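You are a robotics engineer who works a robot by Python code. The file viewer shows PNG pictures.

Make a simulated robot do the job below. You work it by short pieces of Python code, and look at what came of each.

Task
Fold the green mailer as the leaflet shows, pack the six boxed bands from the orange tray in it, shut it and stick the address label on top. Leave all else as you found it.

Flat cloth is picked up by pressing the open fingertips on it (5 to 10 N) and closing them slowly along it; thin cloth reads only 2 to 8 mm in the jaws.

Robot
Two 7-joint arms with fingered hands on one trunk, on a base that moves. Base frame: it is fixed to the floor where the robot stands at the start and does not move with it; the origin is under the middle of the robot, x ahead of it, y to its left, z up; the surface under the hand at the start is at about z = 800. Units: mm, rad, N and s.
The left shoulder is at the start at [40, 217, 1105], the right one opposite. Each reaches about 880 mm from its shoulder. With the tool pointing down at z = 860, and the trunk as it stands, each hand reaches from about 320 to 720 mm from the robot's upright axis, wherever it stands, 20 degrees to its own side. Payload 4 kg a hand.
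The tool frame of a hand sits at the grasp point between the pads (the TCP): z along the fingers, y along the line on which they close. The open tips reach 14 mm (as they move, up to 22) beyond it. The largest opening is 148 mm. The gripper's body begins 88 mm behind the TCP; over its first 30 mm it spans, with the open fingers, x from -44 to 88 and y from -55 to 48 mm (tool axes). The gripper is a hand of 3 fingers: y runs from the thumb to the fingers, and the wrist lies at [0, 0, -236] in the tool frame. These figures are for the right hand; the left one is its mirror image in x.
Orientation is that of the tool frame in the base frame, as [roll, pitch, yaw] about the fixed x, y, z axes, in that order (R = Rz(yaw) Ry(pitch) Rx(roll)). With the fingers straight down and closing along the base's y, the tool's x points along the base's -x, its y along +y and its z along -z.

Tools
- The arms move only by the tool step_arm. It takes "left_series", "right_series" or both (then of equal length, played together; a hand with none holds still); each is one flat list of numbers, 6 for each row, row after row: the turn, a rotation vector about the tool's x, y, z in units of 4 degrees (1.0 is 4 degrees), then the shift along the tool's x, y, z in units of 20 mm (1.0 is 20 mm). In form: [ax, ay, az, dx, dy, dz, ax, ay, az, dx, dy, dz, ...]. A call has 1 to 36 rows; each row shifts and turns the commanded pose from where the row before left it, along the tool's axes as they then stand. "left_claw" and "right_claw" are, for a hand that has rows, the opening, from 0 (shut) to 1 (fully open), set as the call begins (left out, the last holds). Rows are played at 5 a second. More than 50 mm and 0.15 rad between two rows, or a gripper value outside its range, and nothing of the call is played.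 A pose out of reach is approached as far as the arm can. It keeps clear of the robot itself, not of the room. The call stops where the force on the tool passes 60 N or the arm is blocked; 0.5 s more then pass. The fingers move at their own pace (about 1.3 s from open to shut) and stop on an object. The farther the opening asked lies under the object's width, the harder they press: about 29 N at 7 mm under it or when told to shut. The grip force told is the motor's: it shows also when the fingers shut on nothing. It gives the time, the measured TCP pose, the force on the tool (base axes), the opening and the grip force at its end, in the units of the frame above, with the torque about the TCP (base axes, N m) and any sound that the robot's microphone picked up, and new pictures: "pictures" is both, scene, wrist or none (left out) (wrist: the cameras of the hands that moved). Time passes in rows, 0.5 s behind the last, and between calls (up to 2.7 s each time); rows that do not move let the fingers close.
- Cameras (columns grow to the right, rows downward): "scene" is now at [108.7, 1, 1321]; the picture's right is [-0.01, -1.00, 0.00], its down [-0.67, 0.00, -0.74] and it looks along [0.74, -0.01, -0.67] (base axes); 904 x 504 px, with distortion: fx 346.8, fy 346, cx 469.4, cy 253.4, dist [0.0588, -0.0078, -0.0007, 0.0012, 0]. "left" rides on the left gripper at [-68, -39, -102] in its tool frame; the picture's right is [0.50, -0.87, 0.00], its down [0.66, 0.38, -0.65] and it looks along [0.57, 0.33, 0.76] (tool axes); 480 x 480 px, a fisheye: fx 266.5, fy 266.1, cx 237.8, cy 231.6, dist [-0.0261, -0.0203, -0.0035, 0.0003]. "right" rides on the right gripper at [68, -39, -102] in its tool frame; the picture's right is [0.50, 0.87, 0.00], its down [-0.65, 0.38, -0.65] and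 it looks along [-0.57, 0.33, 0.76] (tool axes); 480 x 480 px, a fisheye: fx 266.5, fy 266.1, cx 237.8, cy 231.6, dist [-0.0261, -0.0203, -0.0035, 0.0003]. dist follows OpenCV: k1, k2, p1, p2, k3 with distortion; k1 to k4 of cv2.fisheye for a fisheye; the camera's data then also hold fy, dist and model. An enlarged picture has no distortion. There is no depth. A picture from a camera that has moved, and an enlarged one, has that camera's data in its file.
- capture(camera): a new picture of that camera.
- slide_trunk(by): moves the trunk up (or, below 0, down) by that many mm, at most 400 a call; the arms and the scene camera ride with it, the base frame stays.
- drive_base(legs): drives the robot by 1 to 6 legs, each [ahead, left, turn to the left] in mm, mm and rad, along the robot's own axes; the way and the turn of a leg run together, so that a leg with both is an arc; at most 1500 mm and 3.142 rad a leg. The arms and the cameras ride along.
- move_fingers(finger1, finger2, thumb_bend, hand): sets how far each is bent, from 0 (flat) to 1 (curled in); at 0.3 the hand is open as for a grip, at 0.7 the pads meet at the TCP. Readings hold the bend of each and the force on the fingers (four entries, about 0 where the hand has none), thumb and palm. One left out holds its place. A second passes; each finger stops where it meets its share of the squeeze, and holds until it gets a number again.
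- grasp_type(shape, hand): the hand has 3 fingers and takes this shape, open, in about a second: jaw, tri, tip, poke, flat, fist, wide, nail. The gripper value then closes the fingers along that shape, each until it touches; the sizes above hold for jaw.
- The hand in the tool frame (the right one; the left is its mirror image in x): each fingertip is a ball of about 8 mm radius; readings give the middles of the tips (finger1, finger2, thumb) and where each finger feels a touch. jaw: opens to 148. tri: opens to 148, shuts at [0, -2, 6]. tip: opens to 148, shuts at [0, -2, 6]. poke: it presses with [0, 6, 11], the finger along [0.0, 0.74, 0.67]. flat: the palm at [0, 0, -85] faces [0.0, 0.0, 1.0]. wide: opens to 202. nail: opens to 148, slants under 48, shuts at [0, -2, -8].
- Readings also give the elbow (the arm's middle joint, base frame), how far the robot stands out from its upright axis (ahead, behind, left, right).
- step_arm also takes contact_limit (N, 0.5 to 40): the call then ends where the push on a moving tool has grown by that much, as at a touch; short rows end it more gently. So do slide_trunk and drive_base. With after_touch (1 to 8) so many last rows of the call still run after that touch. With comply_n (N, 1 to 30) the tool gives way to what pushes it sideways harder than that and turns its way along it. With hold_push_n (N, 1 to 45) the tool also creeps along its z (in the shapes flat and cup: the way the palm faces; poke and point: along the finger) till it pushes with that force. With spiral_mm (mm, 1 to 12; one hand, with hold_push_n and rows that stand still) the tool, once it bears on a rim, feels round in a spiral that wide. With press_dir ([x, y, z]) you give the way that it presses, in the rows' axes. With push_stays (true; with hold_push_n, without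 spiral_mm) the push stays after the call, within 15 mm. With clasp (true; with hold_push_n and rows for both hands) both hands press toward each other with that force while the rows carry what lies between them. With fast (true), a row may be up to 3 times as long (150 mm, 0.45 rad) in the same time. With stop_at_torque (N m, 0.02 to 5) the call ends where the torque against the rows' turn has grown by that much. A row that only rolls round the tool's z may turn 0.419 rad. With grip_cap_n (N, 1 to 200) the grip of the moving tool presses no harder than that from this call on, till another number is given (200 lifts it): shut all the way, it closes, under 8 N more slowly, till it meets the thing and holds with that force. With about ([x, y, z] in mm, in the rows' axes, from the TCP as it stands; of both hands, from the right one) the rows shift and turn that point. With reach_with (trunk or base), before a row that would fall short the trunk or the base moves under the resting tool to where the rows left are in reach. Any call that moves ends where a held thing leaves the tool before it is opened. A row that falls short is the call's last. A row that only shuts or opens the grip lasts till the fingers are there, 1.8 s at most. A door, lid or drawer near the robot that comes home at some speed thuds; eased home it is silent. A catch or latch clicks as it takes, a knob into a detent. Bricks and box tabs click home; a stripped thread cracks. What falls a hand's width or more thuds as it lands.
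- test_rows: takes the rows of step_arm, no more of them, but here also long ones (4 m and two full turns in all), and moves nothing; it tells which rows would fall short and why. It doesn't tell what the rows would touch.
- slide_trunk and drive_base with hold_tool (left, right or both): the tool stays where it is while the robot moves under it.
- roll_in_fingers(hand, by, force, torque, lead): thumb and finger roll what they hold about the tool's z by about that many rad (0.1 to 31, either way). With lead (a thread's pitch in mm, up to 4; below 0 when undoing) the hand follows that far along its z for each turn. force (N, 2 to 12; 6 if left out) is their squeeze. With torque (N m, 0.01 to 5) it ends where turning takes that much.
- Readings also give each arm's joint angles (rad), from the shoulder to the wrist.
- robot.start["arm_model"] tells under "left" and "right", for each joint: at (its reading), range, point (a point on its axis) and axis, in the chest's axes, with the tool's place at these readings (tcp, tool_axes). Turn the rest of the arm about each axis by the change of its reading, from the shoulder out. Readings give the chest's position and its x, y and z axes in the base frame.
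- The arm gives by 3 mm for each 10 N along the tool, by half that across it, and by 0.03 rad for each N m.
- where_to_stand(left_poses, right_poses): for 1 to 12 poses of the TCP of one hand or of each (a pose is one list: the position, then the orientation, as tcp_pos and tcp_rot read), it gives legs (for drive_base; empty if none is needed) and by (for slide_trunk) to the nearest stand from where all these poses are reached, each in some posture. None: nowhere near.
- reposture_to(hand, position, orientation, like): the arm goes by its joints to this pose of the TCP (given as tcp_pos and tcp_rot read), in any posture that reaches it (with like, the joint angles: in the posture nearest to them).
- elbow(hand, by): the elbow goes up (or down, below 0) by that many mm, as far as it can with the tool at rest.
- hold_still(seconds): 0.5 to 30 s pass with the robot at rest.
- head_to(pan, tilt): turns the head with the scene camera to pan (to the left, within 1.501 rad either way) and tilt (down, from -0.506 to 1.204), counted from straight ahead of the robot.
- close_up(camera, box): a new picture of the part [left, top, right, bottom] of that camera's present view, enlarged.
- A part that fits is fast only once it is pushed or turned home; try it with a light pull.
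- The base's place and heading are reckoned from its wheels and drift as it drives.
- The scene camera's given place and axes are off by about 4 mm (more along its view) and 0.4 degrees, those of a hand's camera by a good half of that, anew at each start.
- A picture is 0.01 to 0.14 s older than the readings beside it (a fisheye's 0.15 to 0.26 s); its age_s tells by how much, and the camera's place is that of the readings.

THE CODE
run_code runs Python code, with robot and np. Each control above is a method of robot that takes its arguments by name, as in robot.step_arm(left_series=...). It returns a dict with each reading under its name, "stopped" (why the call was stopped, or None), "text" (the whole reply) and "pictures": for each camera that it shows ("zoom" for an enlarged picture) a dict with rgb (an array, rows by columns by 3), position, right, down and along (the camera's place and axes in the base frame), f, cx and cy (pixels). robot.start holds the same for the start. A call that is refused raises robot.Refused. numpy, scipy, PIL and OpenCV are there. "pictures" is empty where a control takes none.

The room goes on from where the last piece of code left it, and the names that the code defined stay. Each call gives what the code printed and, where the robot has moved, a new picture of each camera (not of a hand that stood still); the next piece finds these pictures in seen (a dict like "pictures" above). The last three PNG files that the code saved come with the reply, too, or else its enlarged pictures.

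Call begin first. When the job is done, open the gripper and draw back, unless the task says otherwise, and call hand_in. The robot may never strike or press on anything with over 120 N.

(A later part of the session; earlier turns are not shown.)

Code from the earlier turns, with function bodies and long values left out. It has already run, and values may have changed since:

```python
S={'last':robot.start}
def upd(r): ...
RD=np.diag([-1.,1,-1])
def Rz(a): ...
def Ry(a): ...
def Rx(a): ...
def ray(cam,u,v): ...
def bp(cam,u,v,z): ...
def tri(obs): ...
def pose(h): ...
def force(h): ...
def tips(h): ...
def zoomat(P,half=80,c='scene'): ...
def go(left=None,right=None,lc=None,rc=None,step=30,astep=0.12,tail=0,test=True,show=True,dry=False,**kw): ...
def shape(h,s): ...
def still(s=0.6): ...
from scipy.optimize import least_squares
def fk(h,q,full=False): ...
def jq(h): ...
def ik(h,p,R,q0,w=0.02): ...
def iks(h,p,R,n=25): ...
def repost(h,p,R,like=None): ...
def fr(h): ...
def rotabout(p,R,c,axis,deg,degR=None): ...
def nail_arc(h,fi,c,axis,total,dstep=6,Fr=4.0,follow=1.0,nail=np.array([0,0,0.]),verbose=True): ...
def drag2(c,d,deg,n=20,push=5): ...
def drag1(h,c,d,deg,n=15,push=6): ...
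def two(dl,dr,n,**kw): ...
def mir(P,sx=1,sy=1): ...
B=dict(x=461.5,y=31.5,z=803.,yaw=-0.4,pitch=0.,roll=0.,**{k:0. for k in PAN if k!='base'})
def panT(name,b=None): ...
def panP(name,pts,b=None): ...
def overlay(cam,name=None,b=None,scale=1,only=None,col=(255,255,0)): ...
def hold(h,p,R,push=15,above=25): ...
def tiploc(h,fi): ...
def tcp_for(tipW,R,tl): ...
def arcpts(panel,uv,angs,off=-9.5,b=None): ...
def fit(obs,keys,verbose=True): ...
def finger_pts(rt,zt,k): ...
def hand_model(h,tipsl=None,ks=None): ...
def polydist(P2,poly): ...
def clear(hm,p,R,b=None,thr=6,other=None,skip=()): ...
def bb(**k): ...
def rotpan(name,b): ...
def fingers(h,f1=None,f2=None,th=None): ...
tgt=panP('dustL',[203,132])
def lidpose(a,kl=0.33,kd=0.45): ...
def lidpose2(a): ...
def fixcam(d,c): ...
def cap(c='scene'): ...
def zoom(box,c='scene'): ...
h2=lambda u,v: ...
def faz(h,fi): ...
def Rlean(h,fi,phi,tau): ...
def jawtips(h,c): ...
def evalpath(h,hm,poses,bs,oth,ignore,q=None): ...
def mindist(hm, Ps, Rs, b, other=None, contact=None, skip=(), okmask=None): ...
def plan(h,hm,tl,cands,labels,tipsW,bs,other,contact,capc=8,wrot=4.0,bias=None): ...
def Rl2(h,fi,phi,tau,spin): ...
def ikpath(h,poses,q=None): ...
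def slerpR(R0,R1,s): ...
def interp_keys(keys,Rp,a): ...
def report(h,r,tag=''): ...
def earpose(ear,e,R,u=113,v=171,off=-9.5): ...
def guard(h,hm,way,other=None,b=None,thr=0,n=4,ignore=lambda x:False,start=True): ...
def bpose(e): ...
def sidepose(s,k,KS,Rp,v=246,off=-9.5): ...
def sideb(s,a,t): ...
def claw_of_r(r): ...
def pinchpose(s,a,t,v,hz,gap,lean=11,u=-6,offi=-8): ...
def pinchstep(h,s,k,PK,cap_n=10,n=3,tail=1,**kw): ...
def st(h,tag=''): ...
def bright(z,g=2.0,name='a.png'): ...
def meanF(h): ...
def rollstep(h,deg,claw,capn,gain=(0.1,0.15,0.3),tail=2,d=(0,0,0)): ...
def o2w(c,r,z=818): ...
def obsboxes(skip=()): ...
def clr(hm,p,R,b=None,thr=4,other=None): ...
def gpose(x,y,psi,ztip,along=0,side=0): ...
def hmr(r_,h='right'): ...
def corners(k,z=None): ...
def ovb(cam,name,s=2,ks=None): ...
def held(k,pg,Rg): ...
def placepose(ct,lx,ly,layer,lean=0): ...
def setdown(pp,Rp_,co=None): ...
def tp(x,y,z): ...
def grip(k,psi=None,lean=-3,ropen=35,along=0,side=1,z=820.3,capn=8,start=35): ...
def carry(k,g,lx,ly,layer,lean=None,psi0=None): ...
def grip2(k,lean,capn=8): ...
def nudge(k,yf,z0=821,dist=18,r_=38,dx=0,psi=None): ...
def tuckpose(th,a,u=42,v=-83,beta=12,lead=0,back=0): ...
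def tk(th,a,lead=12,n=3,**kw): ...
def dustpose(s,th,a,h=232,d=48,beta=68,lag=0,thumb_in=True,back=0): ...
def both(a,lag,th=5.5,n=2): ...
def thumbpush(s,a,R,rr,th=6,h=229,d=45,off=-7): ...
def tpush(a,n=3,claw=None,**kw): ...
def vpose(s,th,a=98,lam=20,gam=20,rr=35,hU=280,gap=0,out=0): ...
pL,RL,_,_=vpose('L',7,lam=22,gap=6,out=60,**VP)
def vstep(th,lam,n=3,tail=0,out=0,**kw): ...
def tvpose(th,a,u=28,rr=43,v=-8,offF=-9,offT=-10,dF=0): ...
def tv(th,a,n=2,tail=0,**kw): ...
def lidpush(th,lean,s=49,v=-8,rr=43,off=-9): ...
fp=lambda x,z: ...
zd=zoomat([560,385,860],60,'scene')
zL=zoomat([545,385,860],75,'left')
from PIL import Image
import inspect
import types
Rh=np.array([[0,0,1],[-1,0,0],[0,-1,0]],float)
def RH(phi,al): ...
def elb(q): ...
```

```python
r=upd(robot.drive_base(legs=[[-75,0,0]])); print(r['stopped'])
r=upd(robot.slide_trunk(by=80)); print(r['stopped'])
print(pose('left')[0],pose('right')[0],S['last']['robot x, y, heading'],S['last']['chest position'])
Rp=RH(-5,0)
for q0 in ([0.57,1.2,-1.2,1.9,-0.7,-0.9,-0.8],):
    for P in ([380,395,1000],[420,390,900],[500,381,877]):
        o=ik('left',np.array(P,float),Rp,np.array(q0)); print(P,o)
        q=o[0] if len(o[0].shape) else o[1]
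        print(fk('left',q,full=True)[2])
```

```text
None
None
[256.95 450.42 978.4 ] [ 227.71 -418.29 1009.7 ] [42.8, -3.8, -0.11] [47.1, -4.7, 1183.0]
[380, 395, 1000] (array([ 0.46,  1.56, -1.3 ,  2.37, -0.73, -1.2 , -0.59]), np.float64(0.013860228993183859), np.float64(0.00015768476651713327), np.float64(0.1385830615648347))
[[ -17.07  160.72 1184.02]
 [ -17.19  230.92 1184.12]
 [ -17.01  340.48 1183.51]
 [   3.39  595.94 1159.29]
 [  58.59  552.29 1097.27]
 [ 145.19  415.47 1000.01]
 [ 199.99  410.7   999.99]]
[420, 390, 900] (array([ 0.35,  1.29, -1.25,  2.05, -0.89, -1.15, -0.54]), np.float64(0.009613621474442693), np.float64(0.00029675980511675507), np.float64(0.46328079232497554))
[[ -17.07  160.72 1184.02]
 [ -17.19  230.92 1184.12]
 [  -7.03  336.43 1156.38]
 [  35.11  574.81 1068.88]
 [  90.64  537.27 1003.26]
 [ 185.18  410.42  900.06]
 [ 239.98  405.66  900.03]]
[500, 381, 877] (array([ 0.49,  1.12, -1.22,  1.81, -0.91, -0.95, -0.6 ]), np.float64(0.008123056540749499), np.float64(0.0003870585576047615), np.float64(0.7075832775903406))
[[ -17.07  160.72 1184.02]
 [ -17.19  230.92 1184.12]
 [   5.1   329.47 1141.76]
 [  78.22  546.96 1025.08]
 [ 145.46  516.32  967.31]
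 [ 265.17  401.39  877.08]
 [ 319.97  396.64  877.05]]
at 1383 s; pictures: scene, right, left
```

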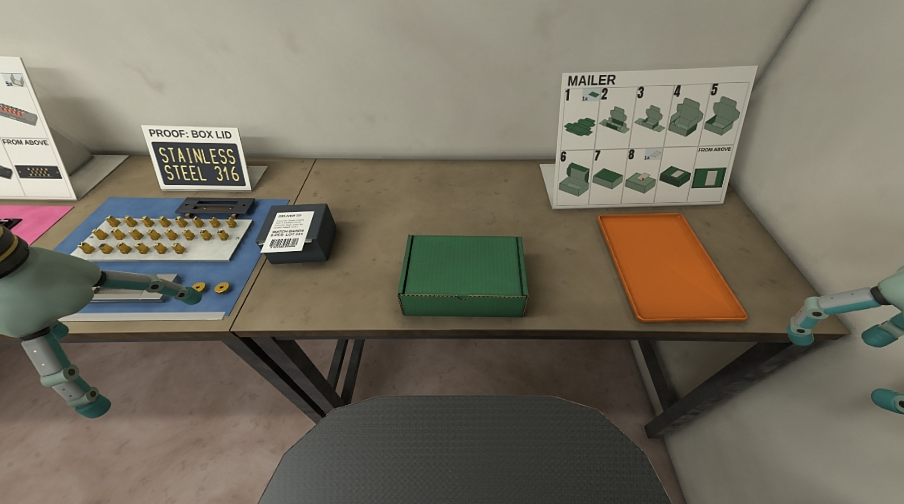

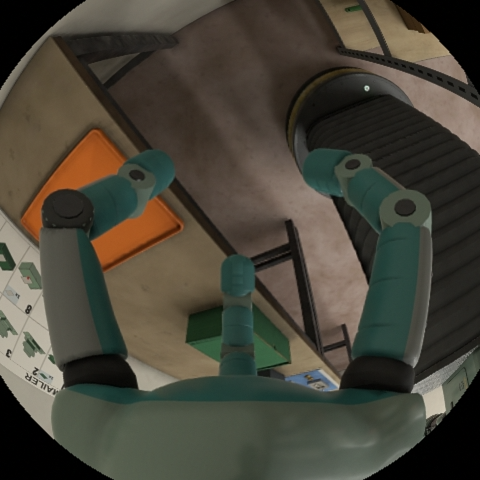

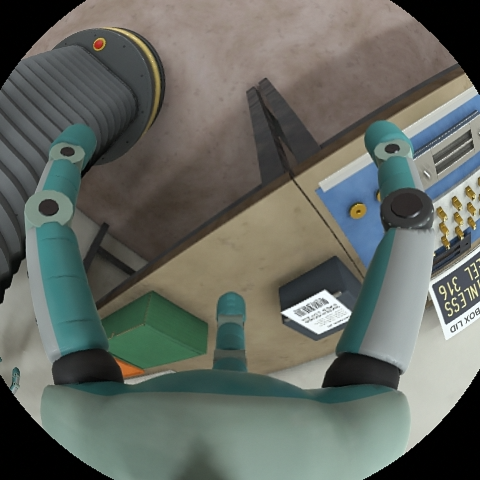

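```python
p,R=pose('left')
go(left=[(np.array([300,450,1020.]),R)],lc=claw_of_r(30),tail=3)
repost('left',np.array([440,420,1020.]),RH(-5,0),like=[0.46,1.5,-1.3,2.25,-0.75,-1.1,-0.6])
print(pose('left'),S['last']['left_fingertips'])
```

```text
t 1384.1 stopped: None
  L p [ 298.6  449.4 1019.6] z [ 0. -0. -1.] y [-0.17 -0.99  0.  ] F [ 0.1 -0.1 -0.8] w 59.2 gf 0.0 ff [0.1, 0.0, 0.0, 0.0, 0.0, 0.1]
t 1388.9 stopped: None
  L p [ 439.9  421.  1018.9] z [ 1.   -0.09  0.  ] y [ 0.  0. -1.] F [-0.5  0.7  0.3] w 44.7 gf 0.1 ff [0.0, 0.0, 0.1, 0.1, 0.0, 0.0]
[ 0.93  1.54 -1.56  2.24 -0.66 -0.97 -0.66]
(array([ 439.89,  420.97, 1018.9 ]), array([[-0.09,  0.  ,  1.  ],
       [-1.  ,  0.  , -0.09],
       [-0.  , -1.  ,  0.  ]])) [[-26.1, 15.1, 6.1], [26.9, 14.8, 5.8], [-0.1, -30.2, 6.1]]
at 1389 s; pictures: scene, left
```

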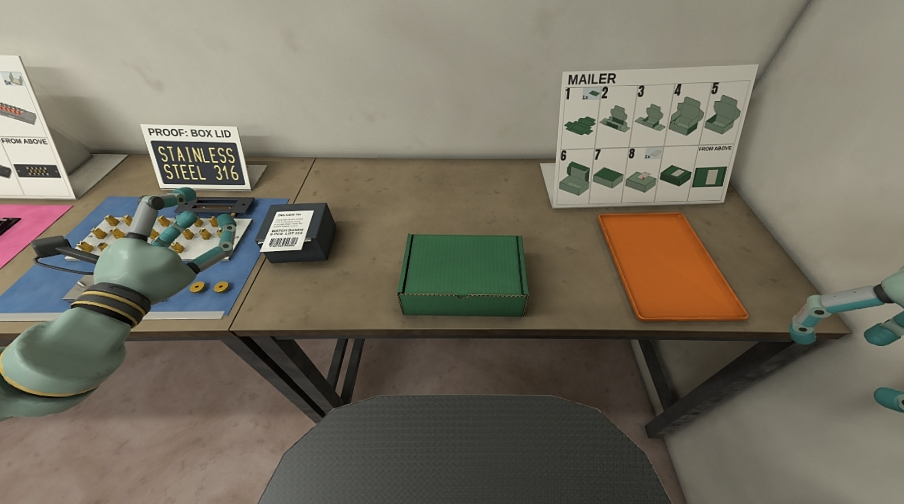

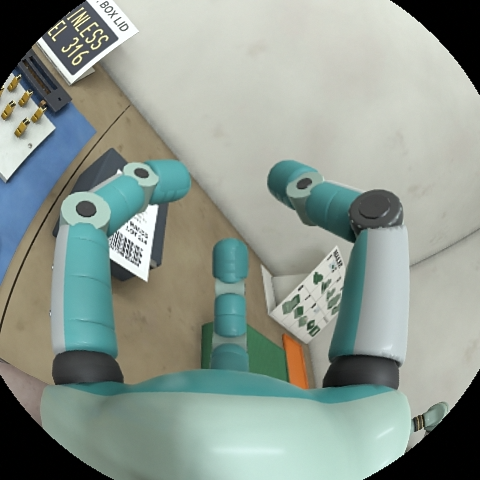

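```python
Rp=RH(-3,0)
go(left=[(np.array([440,400,940.]),Rp),(np.array([450,383,890.]),Rp)],lc=claw_of_r(20),tail=2,step=20,contact_limit=5)
print(jq('left'),S['last']['left_fingertips'])
z1=zoomat(np.array([520,380,877.]),90,'scene'); Image.fromarray(z1['rgb']).save('a.png')
z2=zoomat(np.array([500,380,877.]),75,'left'); Image.fromarray(z2['rgb']).save('b.png')
```

```text
t 1394.8 stopped: None
  L p [450.3 381.1 889.1] z [ 1.   -0.05 -0.  ] y [-0. -0. -1.] F [-0.8  0.3  0.3] w 25.9 gf 0.0 ff [0.1, 0.1, 0.1, 0.0, 0.1, 0.0]
[ 0.7   1.23 -1.61  2.01 -0.75 -1.27 -0.51] [[-17.1, 11.6, 6.0], [18.2, 9.6, 5.9], [-0.1, -20.8, 6.1]]
at 1395 s; pictures: scene, left, a.png, b.png
```

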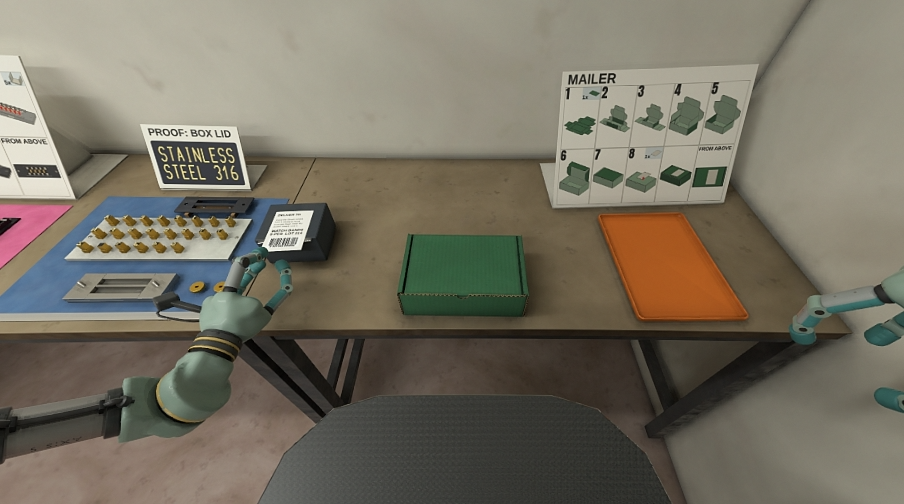

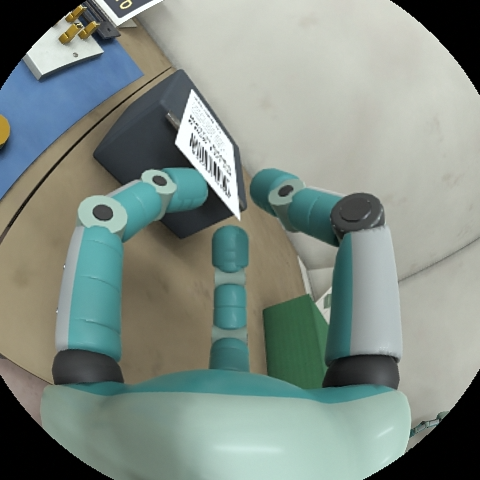

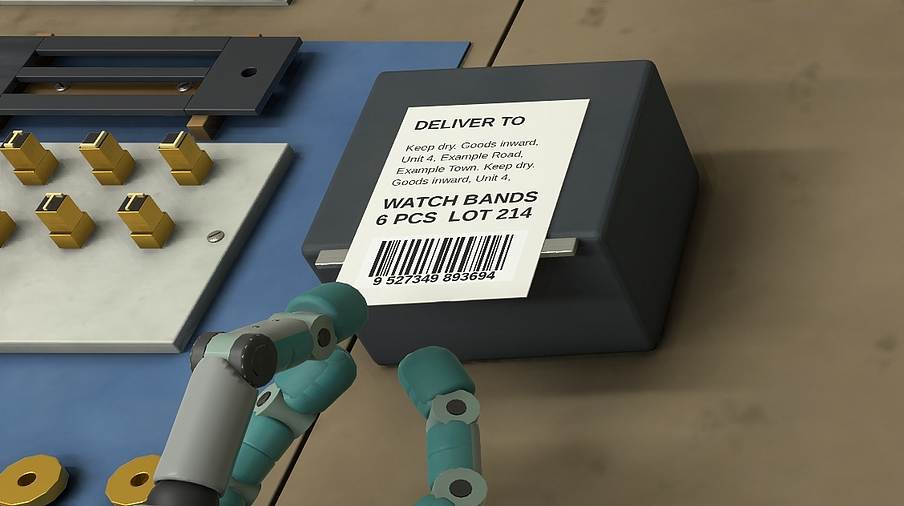

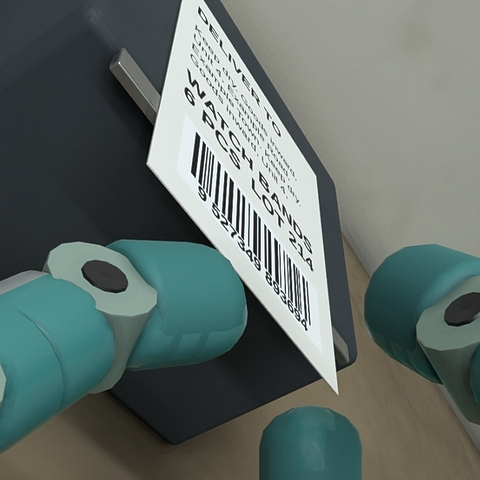

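```python
print(tri([(z1,527,297),(z2,338,394)]))
print(tri([(zd,142,432),(z2,147,163)]))
print(tri([(zL,207,148),(z2,147,163)]))
print(tri([(zL,75,206),(z2,338,394)]))
for z in (875,876,877,878):
    a=bp(z2,147,163,z);b=bp(z2,338,394,z); print(z,a,b,np.linalg.norm(a-b))
print([bp(z1,u,v,877) for u,v in ((527,297),(590,98),(408,107))])
print(bp(z2,110,65,874),bp(z2,122,49,874))
```

```text
(array([496.44, 340.14, 877.14]), [np.float64(0.9104406290680498), np.float64(0.9104406290678054)])
(array([489.17, 416.19, 876.85]), [np.float64(1.249092108217145), np.float64(1.2490921082171014)])
(array([507.87, 410.61, 867.91]), [np.float64(0.5431643792184153), np.float64(0.5431643792183748)])
(array([492.35, 344.53, 878.74]), [np.float64(1.5614359472590778), np.float64(1.5614359472591954)])
875 [490.8  415.02 875.  ] [499.84 336.69 875.  ] 78.85720992881377
876 [488.3  415.74 876.  ] [497.17 338.82 876.  ] 77.43122059917877
877 [485.79 416.46 877.  ] [494.5  340.95 877.  ] 76.00523126954377
878 [483.29 417.17 878.  ] [491.83 343.08 878.  ] 74.57924193990884
[array([497.68, 341.  , 877.  ]), array([613.05, 350.32, 877.  ]), array([607.22, 426.94, 877.  ])]
[509.31 429.33 874.  ] [521.28 428.64 874.  ]
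at 1395 s; pictures: none, as the robot has not moved
```

```python
Rp=RH(-2,0)
go(left=[(np.array([462,382,873.5]),Rp)],step=10,contact_limit=4,tail=1)
go(left=[(np.array([497,380.5,873.5]),Rp)],step=5,contact_limit=2,tail=2)
print(tips('left'))
z1=zoomat(np.array([510,380,877.]),70,'scene'); Image.fromarray(z1['rgb']).save('a.png')
z2=zoomat(np.array([505,380,877.]),55,'left'); Image.fromarray(z2['rgb']).save('b.png')
```

```text
t 1396.1 stopped: None
  L p [462.2 383.6 873.9] z [ 1.   -0.03  0.  ] y [ 0. -0. -1.] F [-0.2  0.8 -0.1] w 25.9 gf 0.1 ff [0.1, 0.0, 0.1, 0.0, 0.0, 0.0]
t 1398.1 stopped: None
  L p [496.8 380.1 874.2] z [ 1.   -0.03 -0.01] y [-0.01 -0.   -1.  ] F [-0.5 -0.2 -0.1] w 25.9 gf 0.1 ff [0.0, 0.0, 0.1, 0.0, 0.0, 0.0]
[[503.25 396.96 862.53]
 [502.13 361.69 864.6 ]
 [503.06 380.03 894.96]]
at 1398 s; pictures: scene, left, a.png, b.png
```

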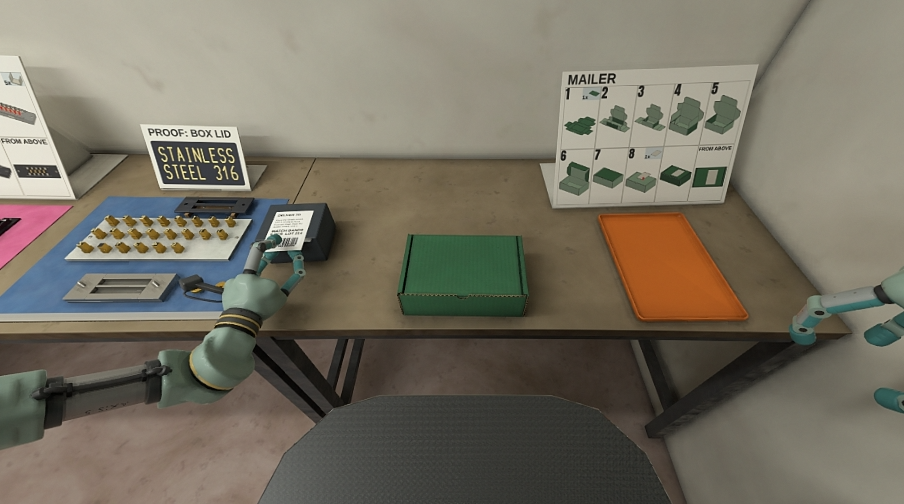

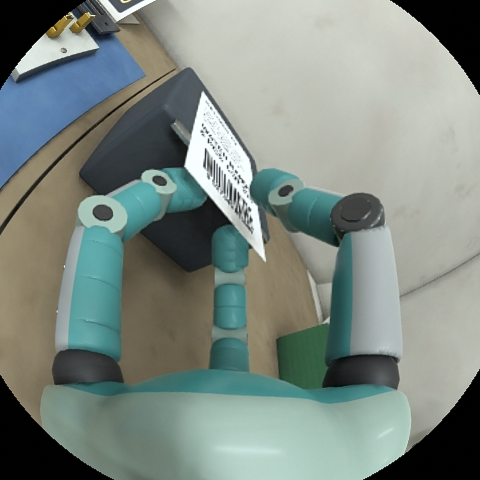

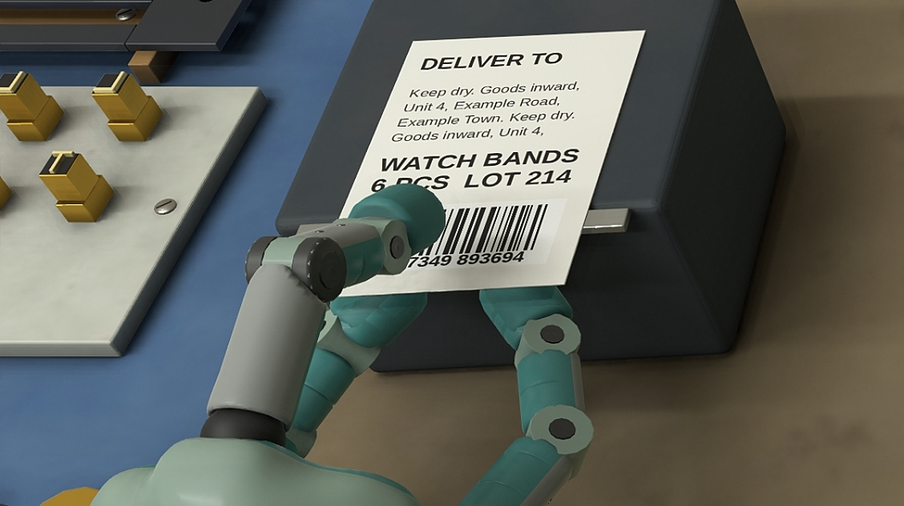

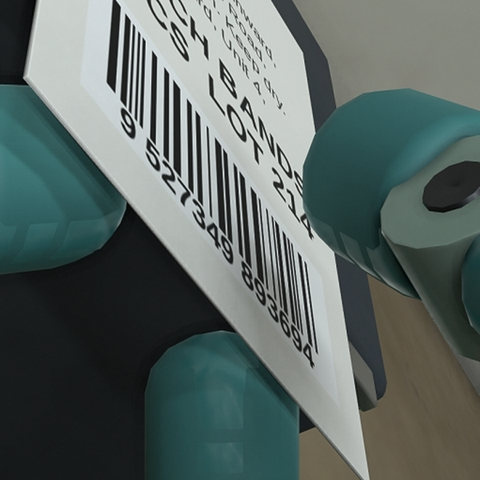

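```python
P=np.array([499,380.3,875.])
go(left=[(P,Rp)],step=2,contact_limit=2,tail=1)
r=go(left=[(P,Rp,8)],lc=0,grip_cap_n=7)
print(S['last']['left_fingertips'],S['last'].get('left_touch'),meanF('left'))
z1=zoomat(np.array([530,380,877.]),80,'scene'); Image.fromarray(z1['rgb']).save('a.png')
z2=zoomat(np.array([505,380,877.]),55,'left'); Image.fromarray(z2['rgb']).save('b.png')
```

```text
t 1398.9 stopped: None
  L p [499.  380.8 875.4] z [ 1.   -0.04  0.  ] y [ 0. -0. -1.] F [-0.4  0.1 -0.3] w 25.9 gf 0.1 ff [0.0, 0.0, 0.1, 0.0, 0.0, 0.1]
t 1401.7 stopped: None
  L p [499.6 378.5 875.8] z [ 1.   -0.04  0.  ] y [ 0. -0. -1.] F [0.7 0.4 0.5] w 4.7 gf 7.2 ff [4.4, 6.0, 0.0, 0.1, 7.3, 0.0]
   >> left_touch: [[-5.1, 1.0, 4.1], [4.0, -0.7, 4.1], [0.4, -1.2, 4.7]]
[[-6.4, 4.6, 3.9], [5.7, 3.7, 4.5], [0.5, -8.0, 5.1]] [[-5.1, 1.0, 4.1], [4.0, -0.7, 4.1], [0.4, -1.2, 4.7]] [0.66 0.37 0.5 ]
at 1402 s; pictures: scene, left, a.png, b.png
```

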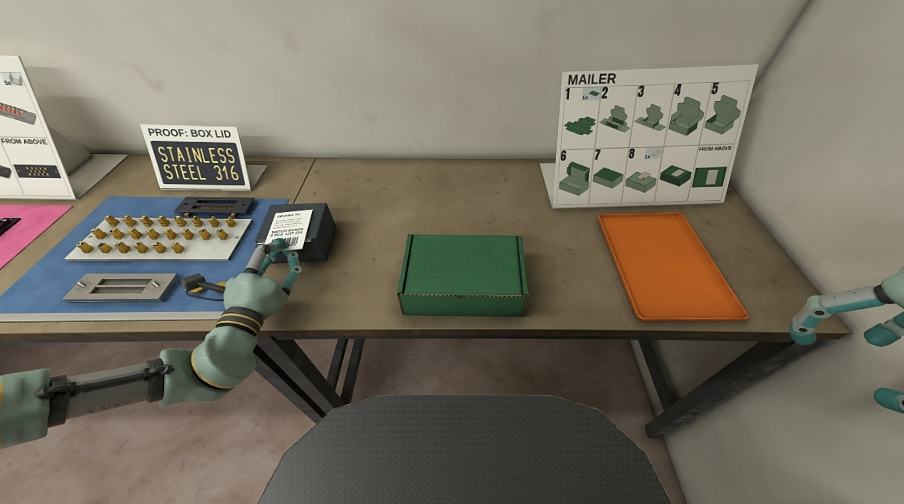

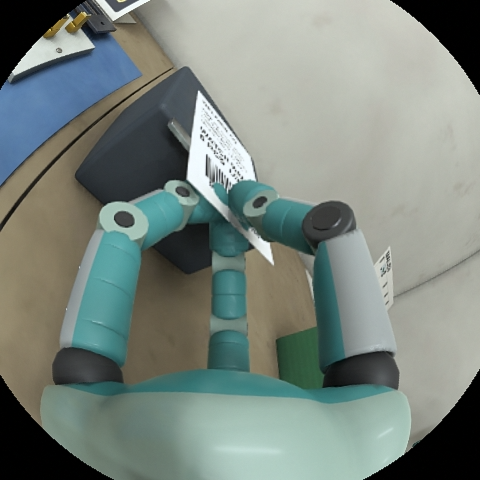

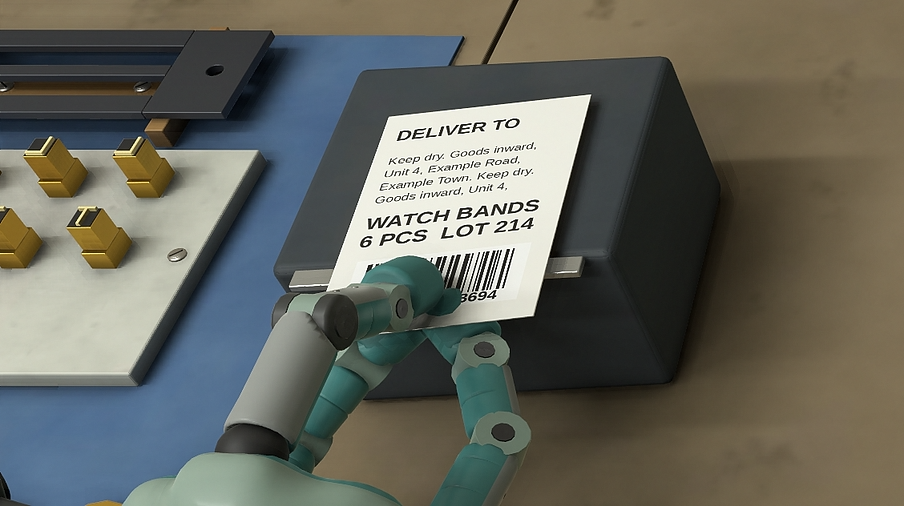

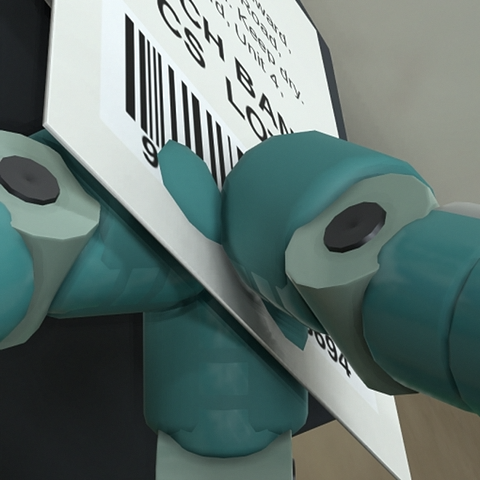

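```python
r=go(left=[(P+[-4,0,8],Rp,4)],contact_limit=4,tail=2)
print(S['last']['left_fingertips'],S['last'].get('left_touch'),meanF('left'))
if not r['stopped']:
    r=go(left=[(P+[-20,0,35],Rp,5)],contact_limit=4,tail=2)
    print(S['last']['left_fingertips'],S['last'].get('left_touch'),meanF('left'))
z1=zoomat(np.array([520,380,900.]),90,'scene'); Image.fromarray(z1['rgb']).save('a.png')
z2=zoomat(np.array([505,380,912.]),70,'left'); Image.fromarray(z2['rgb']).save('b.png')
```

```text
t 1403.1 stopped: None
  L p [494.8 381.4 882.3] z [ 1.   -0.03 -0.01] y [-0.01  0.   -1.  ] F [-0.3 -0.1 -0.1] w 4.2 gf 6.9 ff [4.3, 5.6, 0.0, 0.1, 7.4, 0.1]
   >> left_touch: [[-5.8, -0.6, 4.3], [4.5, -1.1, 4.9], [0.3, -2.9, 5.9]]
[[-6.4, 4.6, 3.9], [5.7, 3.7, 4.5], [0.5, -8.0, 5.1]] [[-5.8, -0.6, 4.3], [4.5, -1.1, 4.9], [0.3, -2.9, 5.9]] [-0.17 -0.51 -0.17]
t 1404.9 stopped: None
  L p [477.  379.3 910.5] z [ 1.   -0.03 -0.  ] y [ 0.    0.01 -1.  ] F [-0.4  0.2  0.6] w 3.9 gf 7.0 ff [4.6, 5.4, 0.1, 0.1, 8.0, 0.0]
   >> left_touch: [[-5.9, -0.6, 5.0], [5.1, -0.3, 4.7], [-0.1, -2.9, 5.0]]
[[-8.2, 4.2, 3.9], [6.2, 3.2, 4.2], [-0.2, -8.1, 6.0]] [[-5.9, -0.6, 5.0], [5.1, -0.3, 4.7], [-0.1, -2.9, 5.0]] [-0.01 -0.5   0.25]
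at 1405 s; pictures: scene, left, a.png, b.png
```

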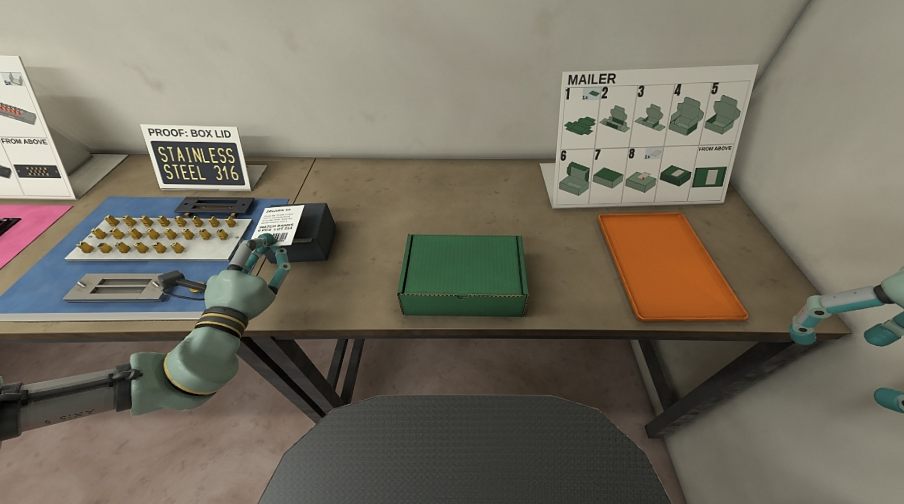

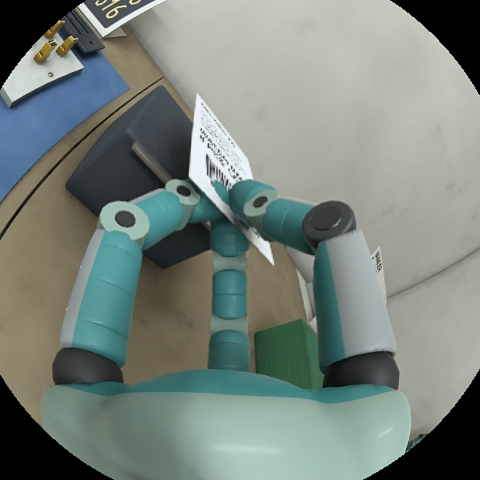

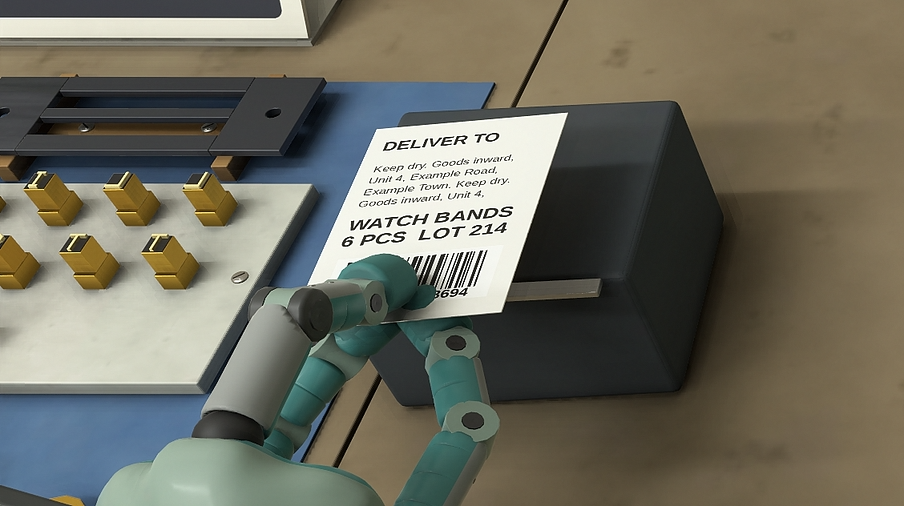

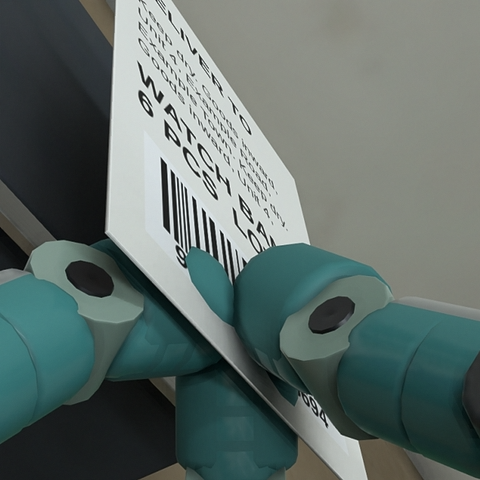

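```python
way=[(np.array([470,370,955.]),RH(-2,0)),(np.array([440,190,960.]),RH(-5,8)),(np.array([413,5,950.]),RH(-8,15))]
go(left=way,dry=True)
r=go(left=way,step=18,tail=2)
print(jq('left'),S['last']['left_fingertips'],S['last'].get('left_touch'),S['last']['left_elbow'])
z1=zoomat(np.array([465,5,900.]),120,'scene'); Image.fromarray(z1['rgb']).save('a.png')
z2=zoomat(np.array([450,5,935.]),90,'left'); Image.fromarray(z2['rgb']).save('b.png')
```

```text
every row is in reach
left fingertips at the last pose, as now bent (base frame): [[514.0, -58.0, 946.0], [512.0, -72.0, 947.0], [517.0, -67.0, 958.0]]
t 1411.3 stopped: None
  L p [413.    3.7 951.3] z [ 0.96 -0.14 -0.26] y [-0.26  0.03 -0.97] F [ 0.6  0.3 -0.1] w 4.3 gf 7.0 ff [4.7, 5.8, 0.0, 0.0, 8.3, 0.0]
   >> left_touch: [[-6.2, -1.2, 5.5], [4.4, -0.9, 4.9], [-0.3, -3.1, 4.9]]
[ 0.72  0.26 -1.42  2.31  0.26 -2.2  -1.19] [[-8.2, 4.2, 3.9], [6.2, 3.2, 4.2], [0.2, -7.6, 5.4]] [[-6.2, -1.2, 5.5], [4.4, -0.9, 4.9], [-0.3, -3.1, 4.9]] [354.3, 243.3, 913.0]
at 1411 s; pictures: scene, left, a.png, b.png
```

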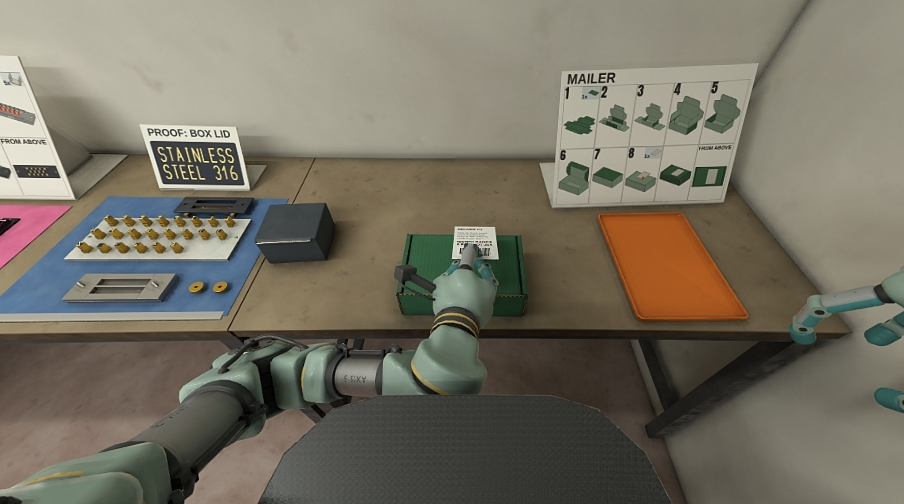

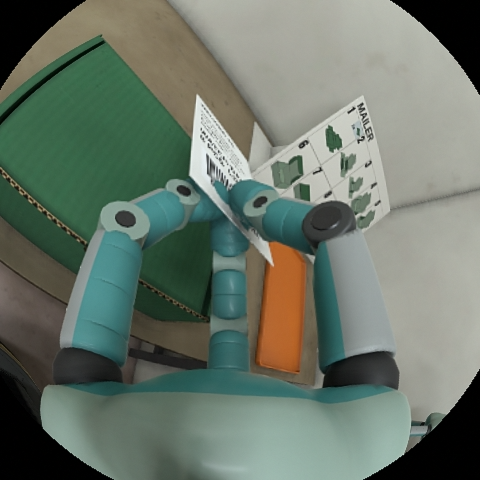

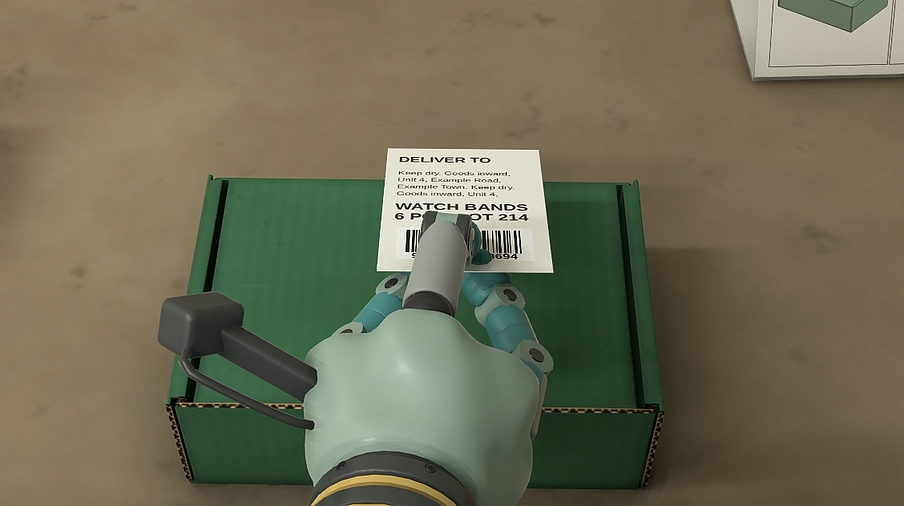

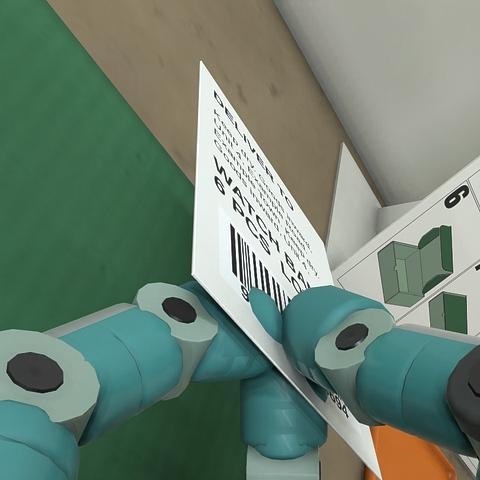

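```python
zz=zoom([618,155,738,210],'scene'); Image.fromarray(zz['rgb']).save('c.png')
z2=zoom([140,75,340,275],'left'); Image.fromarray(z2['rgb']).save('b.png')
overlay(z1,'a.png')
print(B)
```

```text
{'x': 465.0, 'y': 23.2, 'z': 802.8, 'yaw': -0.8, 'pitch': 0, 'roll': 0, 'front': 90.5, 'back': 91.3, 'lid': 90, 'tuck': 88, 'feL': 89, 'beL': 87, 'dustL': 90, 'outL': 90, 'stL': 88, 'inL': 92, 'feR': 89, 'beR': 89, 'dustR': 90, 'outR': 90, 'stR': 88, 'inR': 92}
at 1411 s; pictures: c.png, b.png, a.png
```

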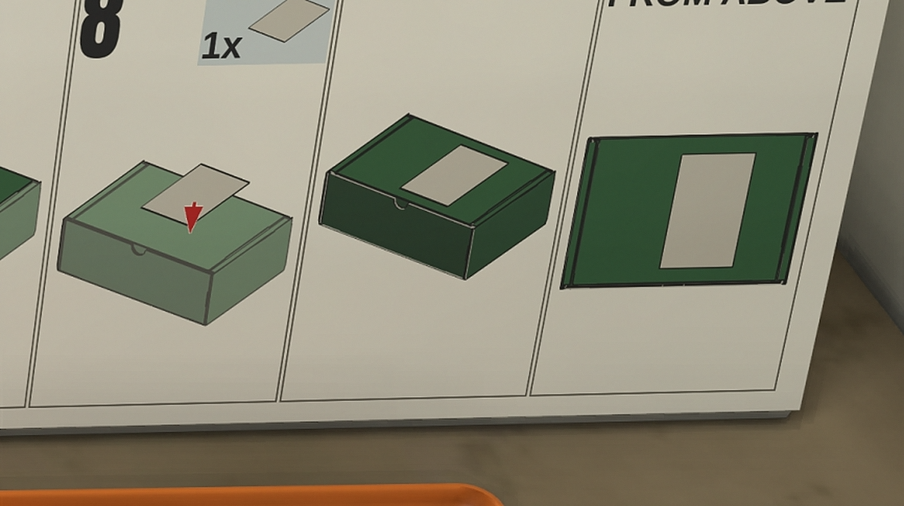

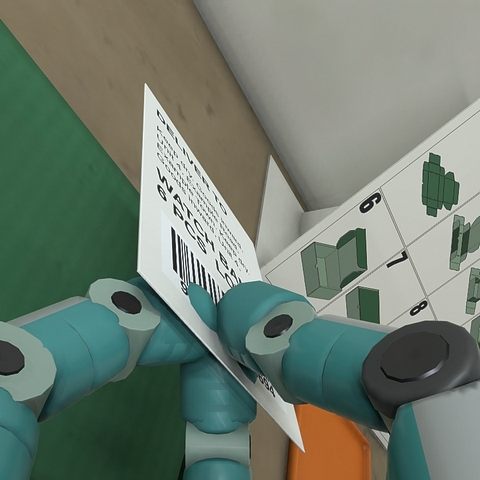

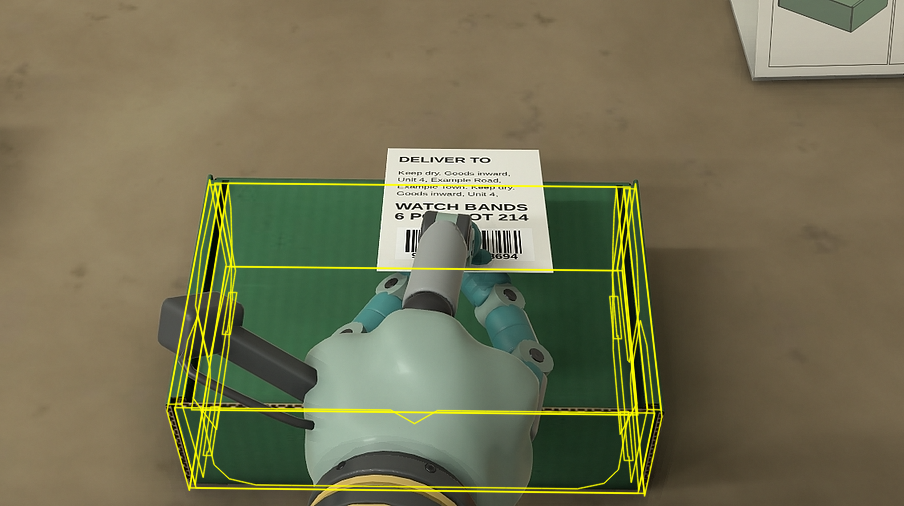

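```python
LC={'nl':[-57.5,38,0],'nr':[-57.5,-38,0],'fr':[57.5,-38,0],'fl':[57.5,38,0]}
def labfit(obs,x0):
    def res(x):
        R=Rz(x[3])@Ry(x[4])@Rx(x[5]); o=[]
        for cam,k,u,v in obs:
            P=x[:3]+R@np.array(LC[k],float)
            d=ray(cam,u,v); d=d/np.linalg.norm(d); w=P-np.array(cam['position']); o+=list(w-d*(w@d))
        return np.array(o)
    s=least_squares(res,np.array(x0,float)); x=s.x
    print('fit',x,'res',np.linalg.norm(s.fun.reshape(-1,3),axis=1))
    return x[:3],Rz(x[3])@Ry(x[4])@Rx(x[5])
so=[(z1,'nl',376,271),(z1,'nr',553,273),(z1,'fr',539,150),(z1,'fl',388,149)]
lo=[(z2,'fl',145,83),(z2,'nl',137,270),(z2,'nr',304,451)]
print(ray(z1,376,271))
labfit(so,[465,5,940,0,15,0]); labfit(lo,[465,5,940,0,15,0])
cL,RL=labfit(so+lo,[465,5,940,0,15,0])
p,R=pose('left'); cl_t=R.T@(cL-p); RL_t=R.T@RL; print(cl_t,RL_t)
tgt=panP('base',[0,-20.4,72]); print(tgt)
```

```text
(array([  41.71,    9.22, 1387.7 ]), array([ 0.65,  0.05, -0.76]))
Traceback (most recent call last):
  File "code199", line 16, in <module>
    labfit(so,[465,5,940,0,15,0]); labfit(lo,[465,5,940,0,15,0])
    ~~~~~~^^^^^^^^^^^^^^^^^^^^^^^
  File "code199", line 10, in labfit
    s=least_squares(res,np.array(x0,float)); x=s.x
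  File "code199", line 8, in res
    d=ray(cam,u,v); d=d/np.linalg.norm(d); w=P-np.array(cam['position']); o+=list(w-d*(w@d))
                                                                                       ~^~
ValueError: matmul: Input operand 1 has a mismatch in its core dimension 0, with gufunc signature (n?,k),(k,m?)->(n?,m?) (size 2 is different from 3)
at 1411 s; pictures: none, as the robot has not moved
```

```python
def labfit(obs,x0):
    rs=[(ray(cam,u,v),np.array(LC[k],float)) for cam,k,u,v in obs]
    def res(x):
        R=Rz(x[3])@Ry(x[4])@Rx(x[5]); o=[]
        for (o_,d),l in rs:
            d=d/np.linalg.norm(d); w=x[:3]+R@l-o_; o+=list(w-d*(w@d))
        return np.array(o)
    s=least_squares(res,np.array(x0,float)); x=s.x
    print('fit',x,'res',np.linalg.norm(s.fun.reshape(-1,3),axis=1))
    return x[:3],Rz(x[3])@Ry(x[4])@Rx(x[5])
labfit(so,[465,5,940,0,15,0]); labfit(lo,[465,5,940,0,15,0])
cL,RL=labfit(so+lo,[465,5,940,0,15,0])
p,R=pose('left'); cl_t=R.T@(cL-p); RL_t=R.T@RL; print(cl_t,RL_t)
tgt=panP('base',[0,-20.4,72]); print(tgt)
hm=hmr(8,'left'); print(type(hm), [np.shape(a) for a in hm] if isinstance(hm,(tuple,list)) else np.shape(hm))
```

```text
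fit [459.85   0.6  941.27  -0.5   17.31   0.2 ] res [0.09 0.08 0.08 0.09]
fit [463.53  -0.24 937.81  -1.11  16.56  -1.22] res [0. 0. 0.]
fit [462.81   0.45 938.02  -0.75  16.97  -0.32] res [0.39 0.43 0.2  0.65 0.79 0.53 0.35]
[-4.02 -0.05 51.5 ] [[-0.13 -0.99 -0.04]
 [ 0.04  0.03 -1.  ]
 [ 0.99 -0.13  0.03]]
[464.72   2.8  874.8 ]
<class 'tuple'> [(48,), (48, 3), (48,)]
at 1411 s; pictures: none, as the robot has not moved
```

```python
def labpose(th,dz=0,dx=0,dy=0,zfar=876.7):
    R_=Rz(B['yaw'])@Ry(th)
    far=panP('base',[57.5+dx,-20.4+dy,0]); far[2]=zfar+dz
    c=far-R_@np.array([57.5,0,0]); Rt=R_@RL_t.T
    return c-Rt@cl_t,Rt
Rb=Rz(B['yaw']); cb=np.array([B['x'],B['y'],B['z']])
def boxclr(hm,p,R):
    nm,pts,rad=hm
    W=(R@pts.T).T+p; L=(W-cb)@Rb
    top=72+2*L[:,0]/75
    d=np.c_[np.maximum(np.abs(L[:,0])-76.5,0),np.maximum(np.abs(L[:,1])-117,0),np.maximum(L[:,2]-np.maximum(top,72),0)]
    dd=np.linalg.norm(d,axis=1)-rad; i=np.argmin(dd); return round(dd[i],1),nm[i],L[i].round(0)
for th in (10,13,16,19,22):
    p,R=labpose(th); print(th,p,[boxclr(hmr(r_,'left'),p,R) for r_ in (8,16)])
print(hm[0],hm[2])
```

```text
10 [414.54   6.15 893.84] [(np.float64(-4.3), 'f0m', array([-78.,  19.,  77.])), (np.float64(-6.5), 'f0m', array([-79.,  25.,  74.]))]
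13 [415.59   6.14 899.45] [(np.float64(2.6), 'f0m', array([-78.,  19.,  84.])), (np.float64(-0.2), 'f0m', array([-79.,  25.,  81.]))]
16 [416.92   6.12 905.  ] [(np.float64(9.6), 'f0m', array([-77.,  19.,  91.])), (np.float64(6.7), 'f0m', array([-78.,  25.,  88.]))]
19 [418.55   6.09 910.48] [(np.float64(16.6), 'f0p', array([-83.,  25.,  98.])), (np.float64(13.8), 'f0m', array([-77.,  25.,  95.]))]
22 [420.46   6.07 915.86] [(np.float64(23.5), 'f0m', array([-53.,   3., 105.])), (np.float64(19.9), 'f0m', array([-54.,   9., 101.]))]
['f0p', 'f0p', 'f0p', 'f0p', 'f0p', 'f0m', 'f0m', 'f0m', 'f0m', 'f0d', 'f0d', 'f0d', 'f1p', 'f1p', 'f1p', 'f1p', 'f1p', 'f1m', 'f1m', 'f1m', 'f1m', 'f1d', 'f1d', 'f1d', 'f2p', 'f2p', 'f2p', 'f2p', 'f2p', 'f2m', 'f2m', 'f2m', 'f2m', 'f2d', 'f2d', 'f2d', 'palm', 'palm', 'palm', 'palm', 'palm', 'palm', 'palm', 'flange', 'wrist', 'wrist', 'cam', 'cam'] [10.  10.  10.  10.  10.   9.5  9.5  9.5  9.5  8.5  8.5  8.5 10.  10.  10.  10.  10.   9.5  9.5  9.5  9.5  8.5  8.5  8.5 10.  10.  10.  10.  10.   9.5  9.5
  9.5  9.5  8.5  8.5  8.5 23.  23.  23.  23.  23.  23.  38.  36.  48.  60.  22.  12. ]
at 1411 s; pictures: none, as the robot has not moved
```

```python
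RR=Rz(90+B['yaw'])@RD
PR=panP('base',[58.5,-20.4,0]); 
wayR=[(np.array([400,-250,1020.]),Rz(60)@RD),(np.array([PR[0],PR[1],1000.]),RR)]
go(right=wayR,dry=True)
go(right=wayR,rc=claw_of_r(30),step=28)
pl,Rl=labpose(16,dz=6)
go(left=[(pl,Rl)],step=8,tail=2,contact_limit=4)
go(right=[(np.array([PR[0],PR[1],945.]),RR)],step=15,tail=1,contact_limit=4)
print(jq('left'),jq('right'),S['last']['left_elbow'],tips('right'))
z1=zoomat(np.array([465,5,890.]),120,'scene'); Image.fromarray(z1['rgb']).save('a.png')
z3=zoomat(np.array([480,3,885.]),75,'right'); Image.fromarray(z3['rgb']).save('c.png')
z2=zoomat(np.array([470,15,885.]),75,'left'); Image.fromarray(z2['rgb']).save('b.png')
```

```text
every row is in reach
right fingertips at the last pose, as now bent (base frame): [[594.0, -117.0, 994.0], [603.0, -41.0, 993.0], [662.0, -87.0, 993.0]]
t 1416.0 stopped: None
  R p [ 525.4   -0.8 1000.7] z [ 0.   -0.01 -1.  ] y [-1.    0.02 -0.  ] F [ 0.9 -0.2 -0.3] w 44.3 gf 0.1 ff [0.0, 0.0, 0.0, 0.0, 0.0, 0.0]
   >> left_touch: [[-5.4, -0.7, 4.5], [5.4, -1.4, 4.6], [1.3, -3.3, 4.8]]
t 1419.0 stopped: None
  L p [417.3   6.2 911.2] z [ 0.96 -0.14 -0.24] y [-0.24  0.04 -0.97] F [-0.1 -0.4 -0.3] w 4.0 gf 7.4 ff [4.8, 5.5, 0.0, 0.0, 7.8, 0.1]
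   >> left_touch: [[-6.2, -1.0, 3.6], [5.2, -0.9, 4.9], [0.1, -3.3, 5.4]]
t 1422.3 stopped: None
  R p [523.6   1.2 945.7] z [-0.    0.01 -1.  ] y [-1.    0.02  0.  ] F [-0.2  0.6  0.4] w 44.3 gf 0.0 ff [0.0, 0.0, 0.0, 0.1, 0.0, 0.0]
   >> left_touch: [[-6.2, -1.1, 2.9], [4.0, -0.9, 4.6], [-0.2, -2.7, 5.3]]
[ 0.73  0.3  -1.53  2.21  0.14 -2.1  -1.11] [ 1.55  0.14 -1.52  1.18 -2.24  1.95  0.42] [353.7, 259.2, 913.8] [[508.1  -23.87 939.1 ]
 [509.63  27.71 939.55]
 [553.32   1.7  939.66]]
at 1422 s; pictures: scene, right, left, a.png, c.png, b.png
```

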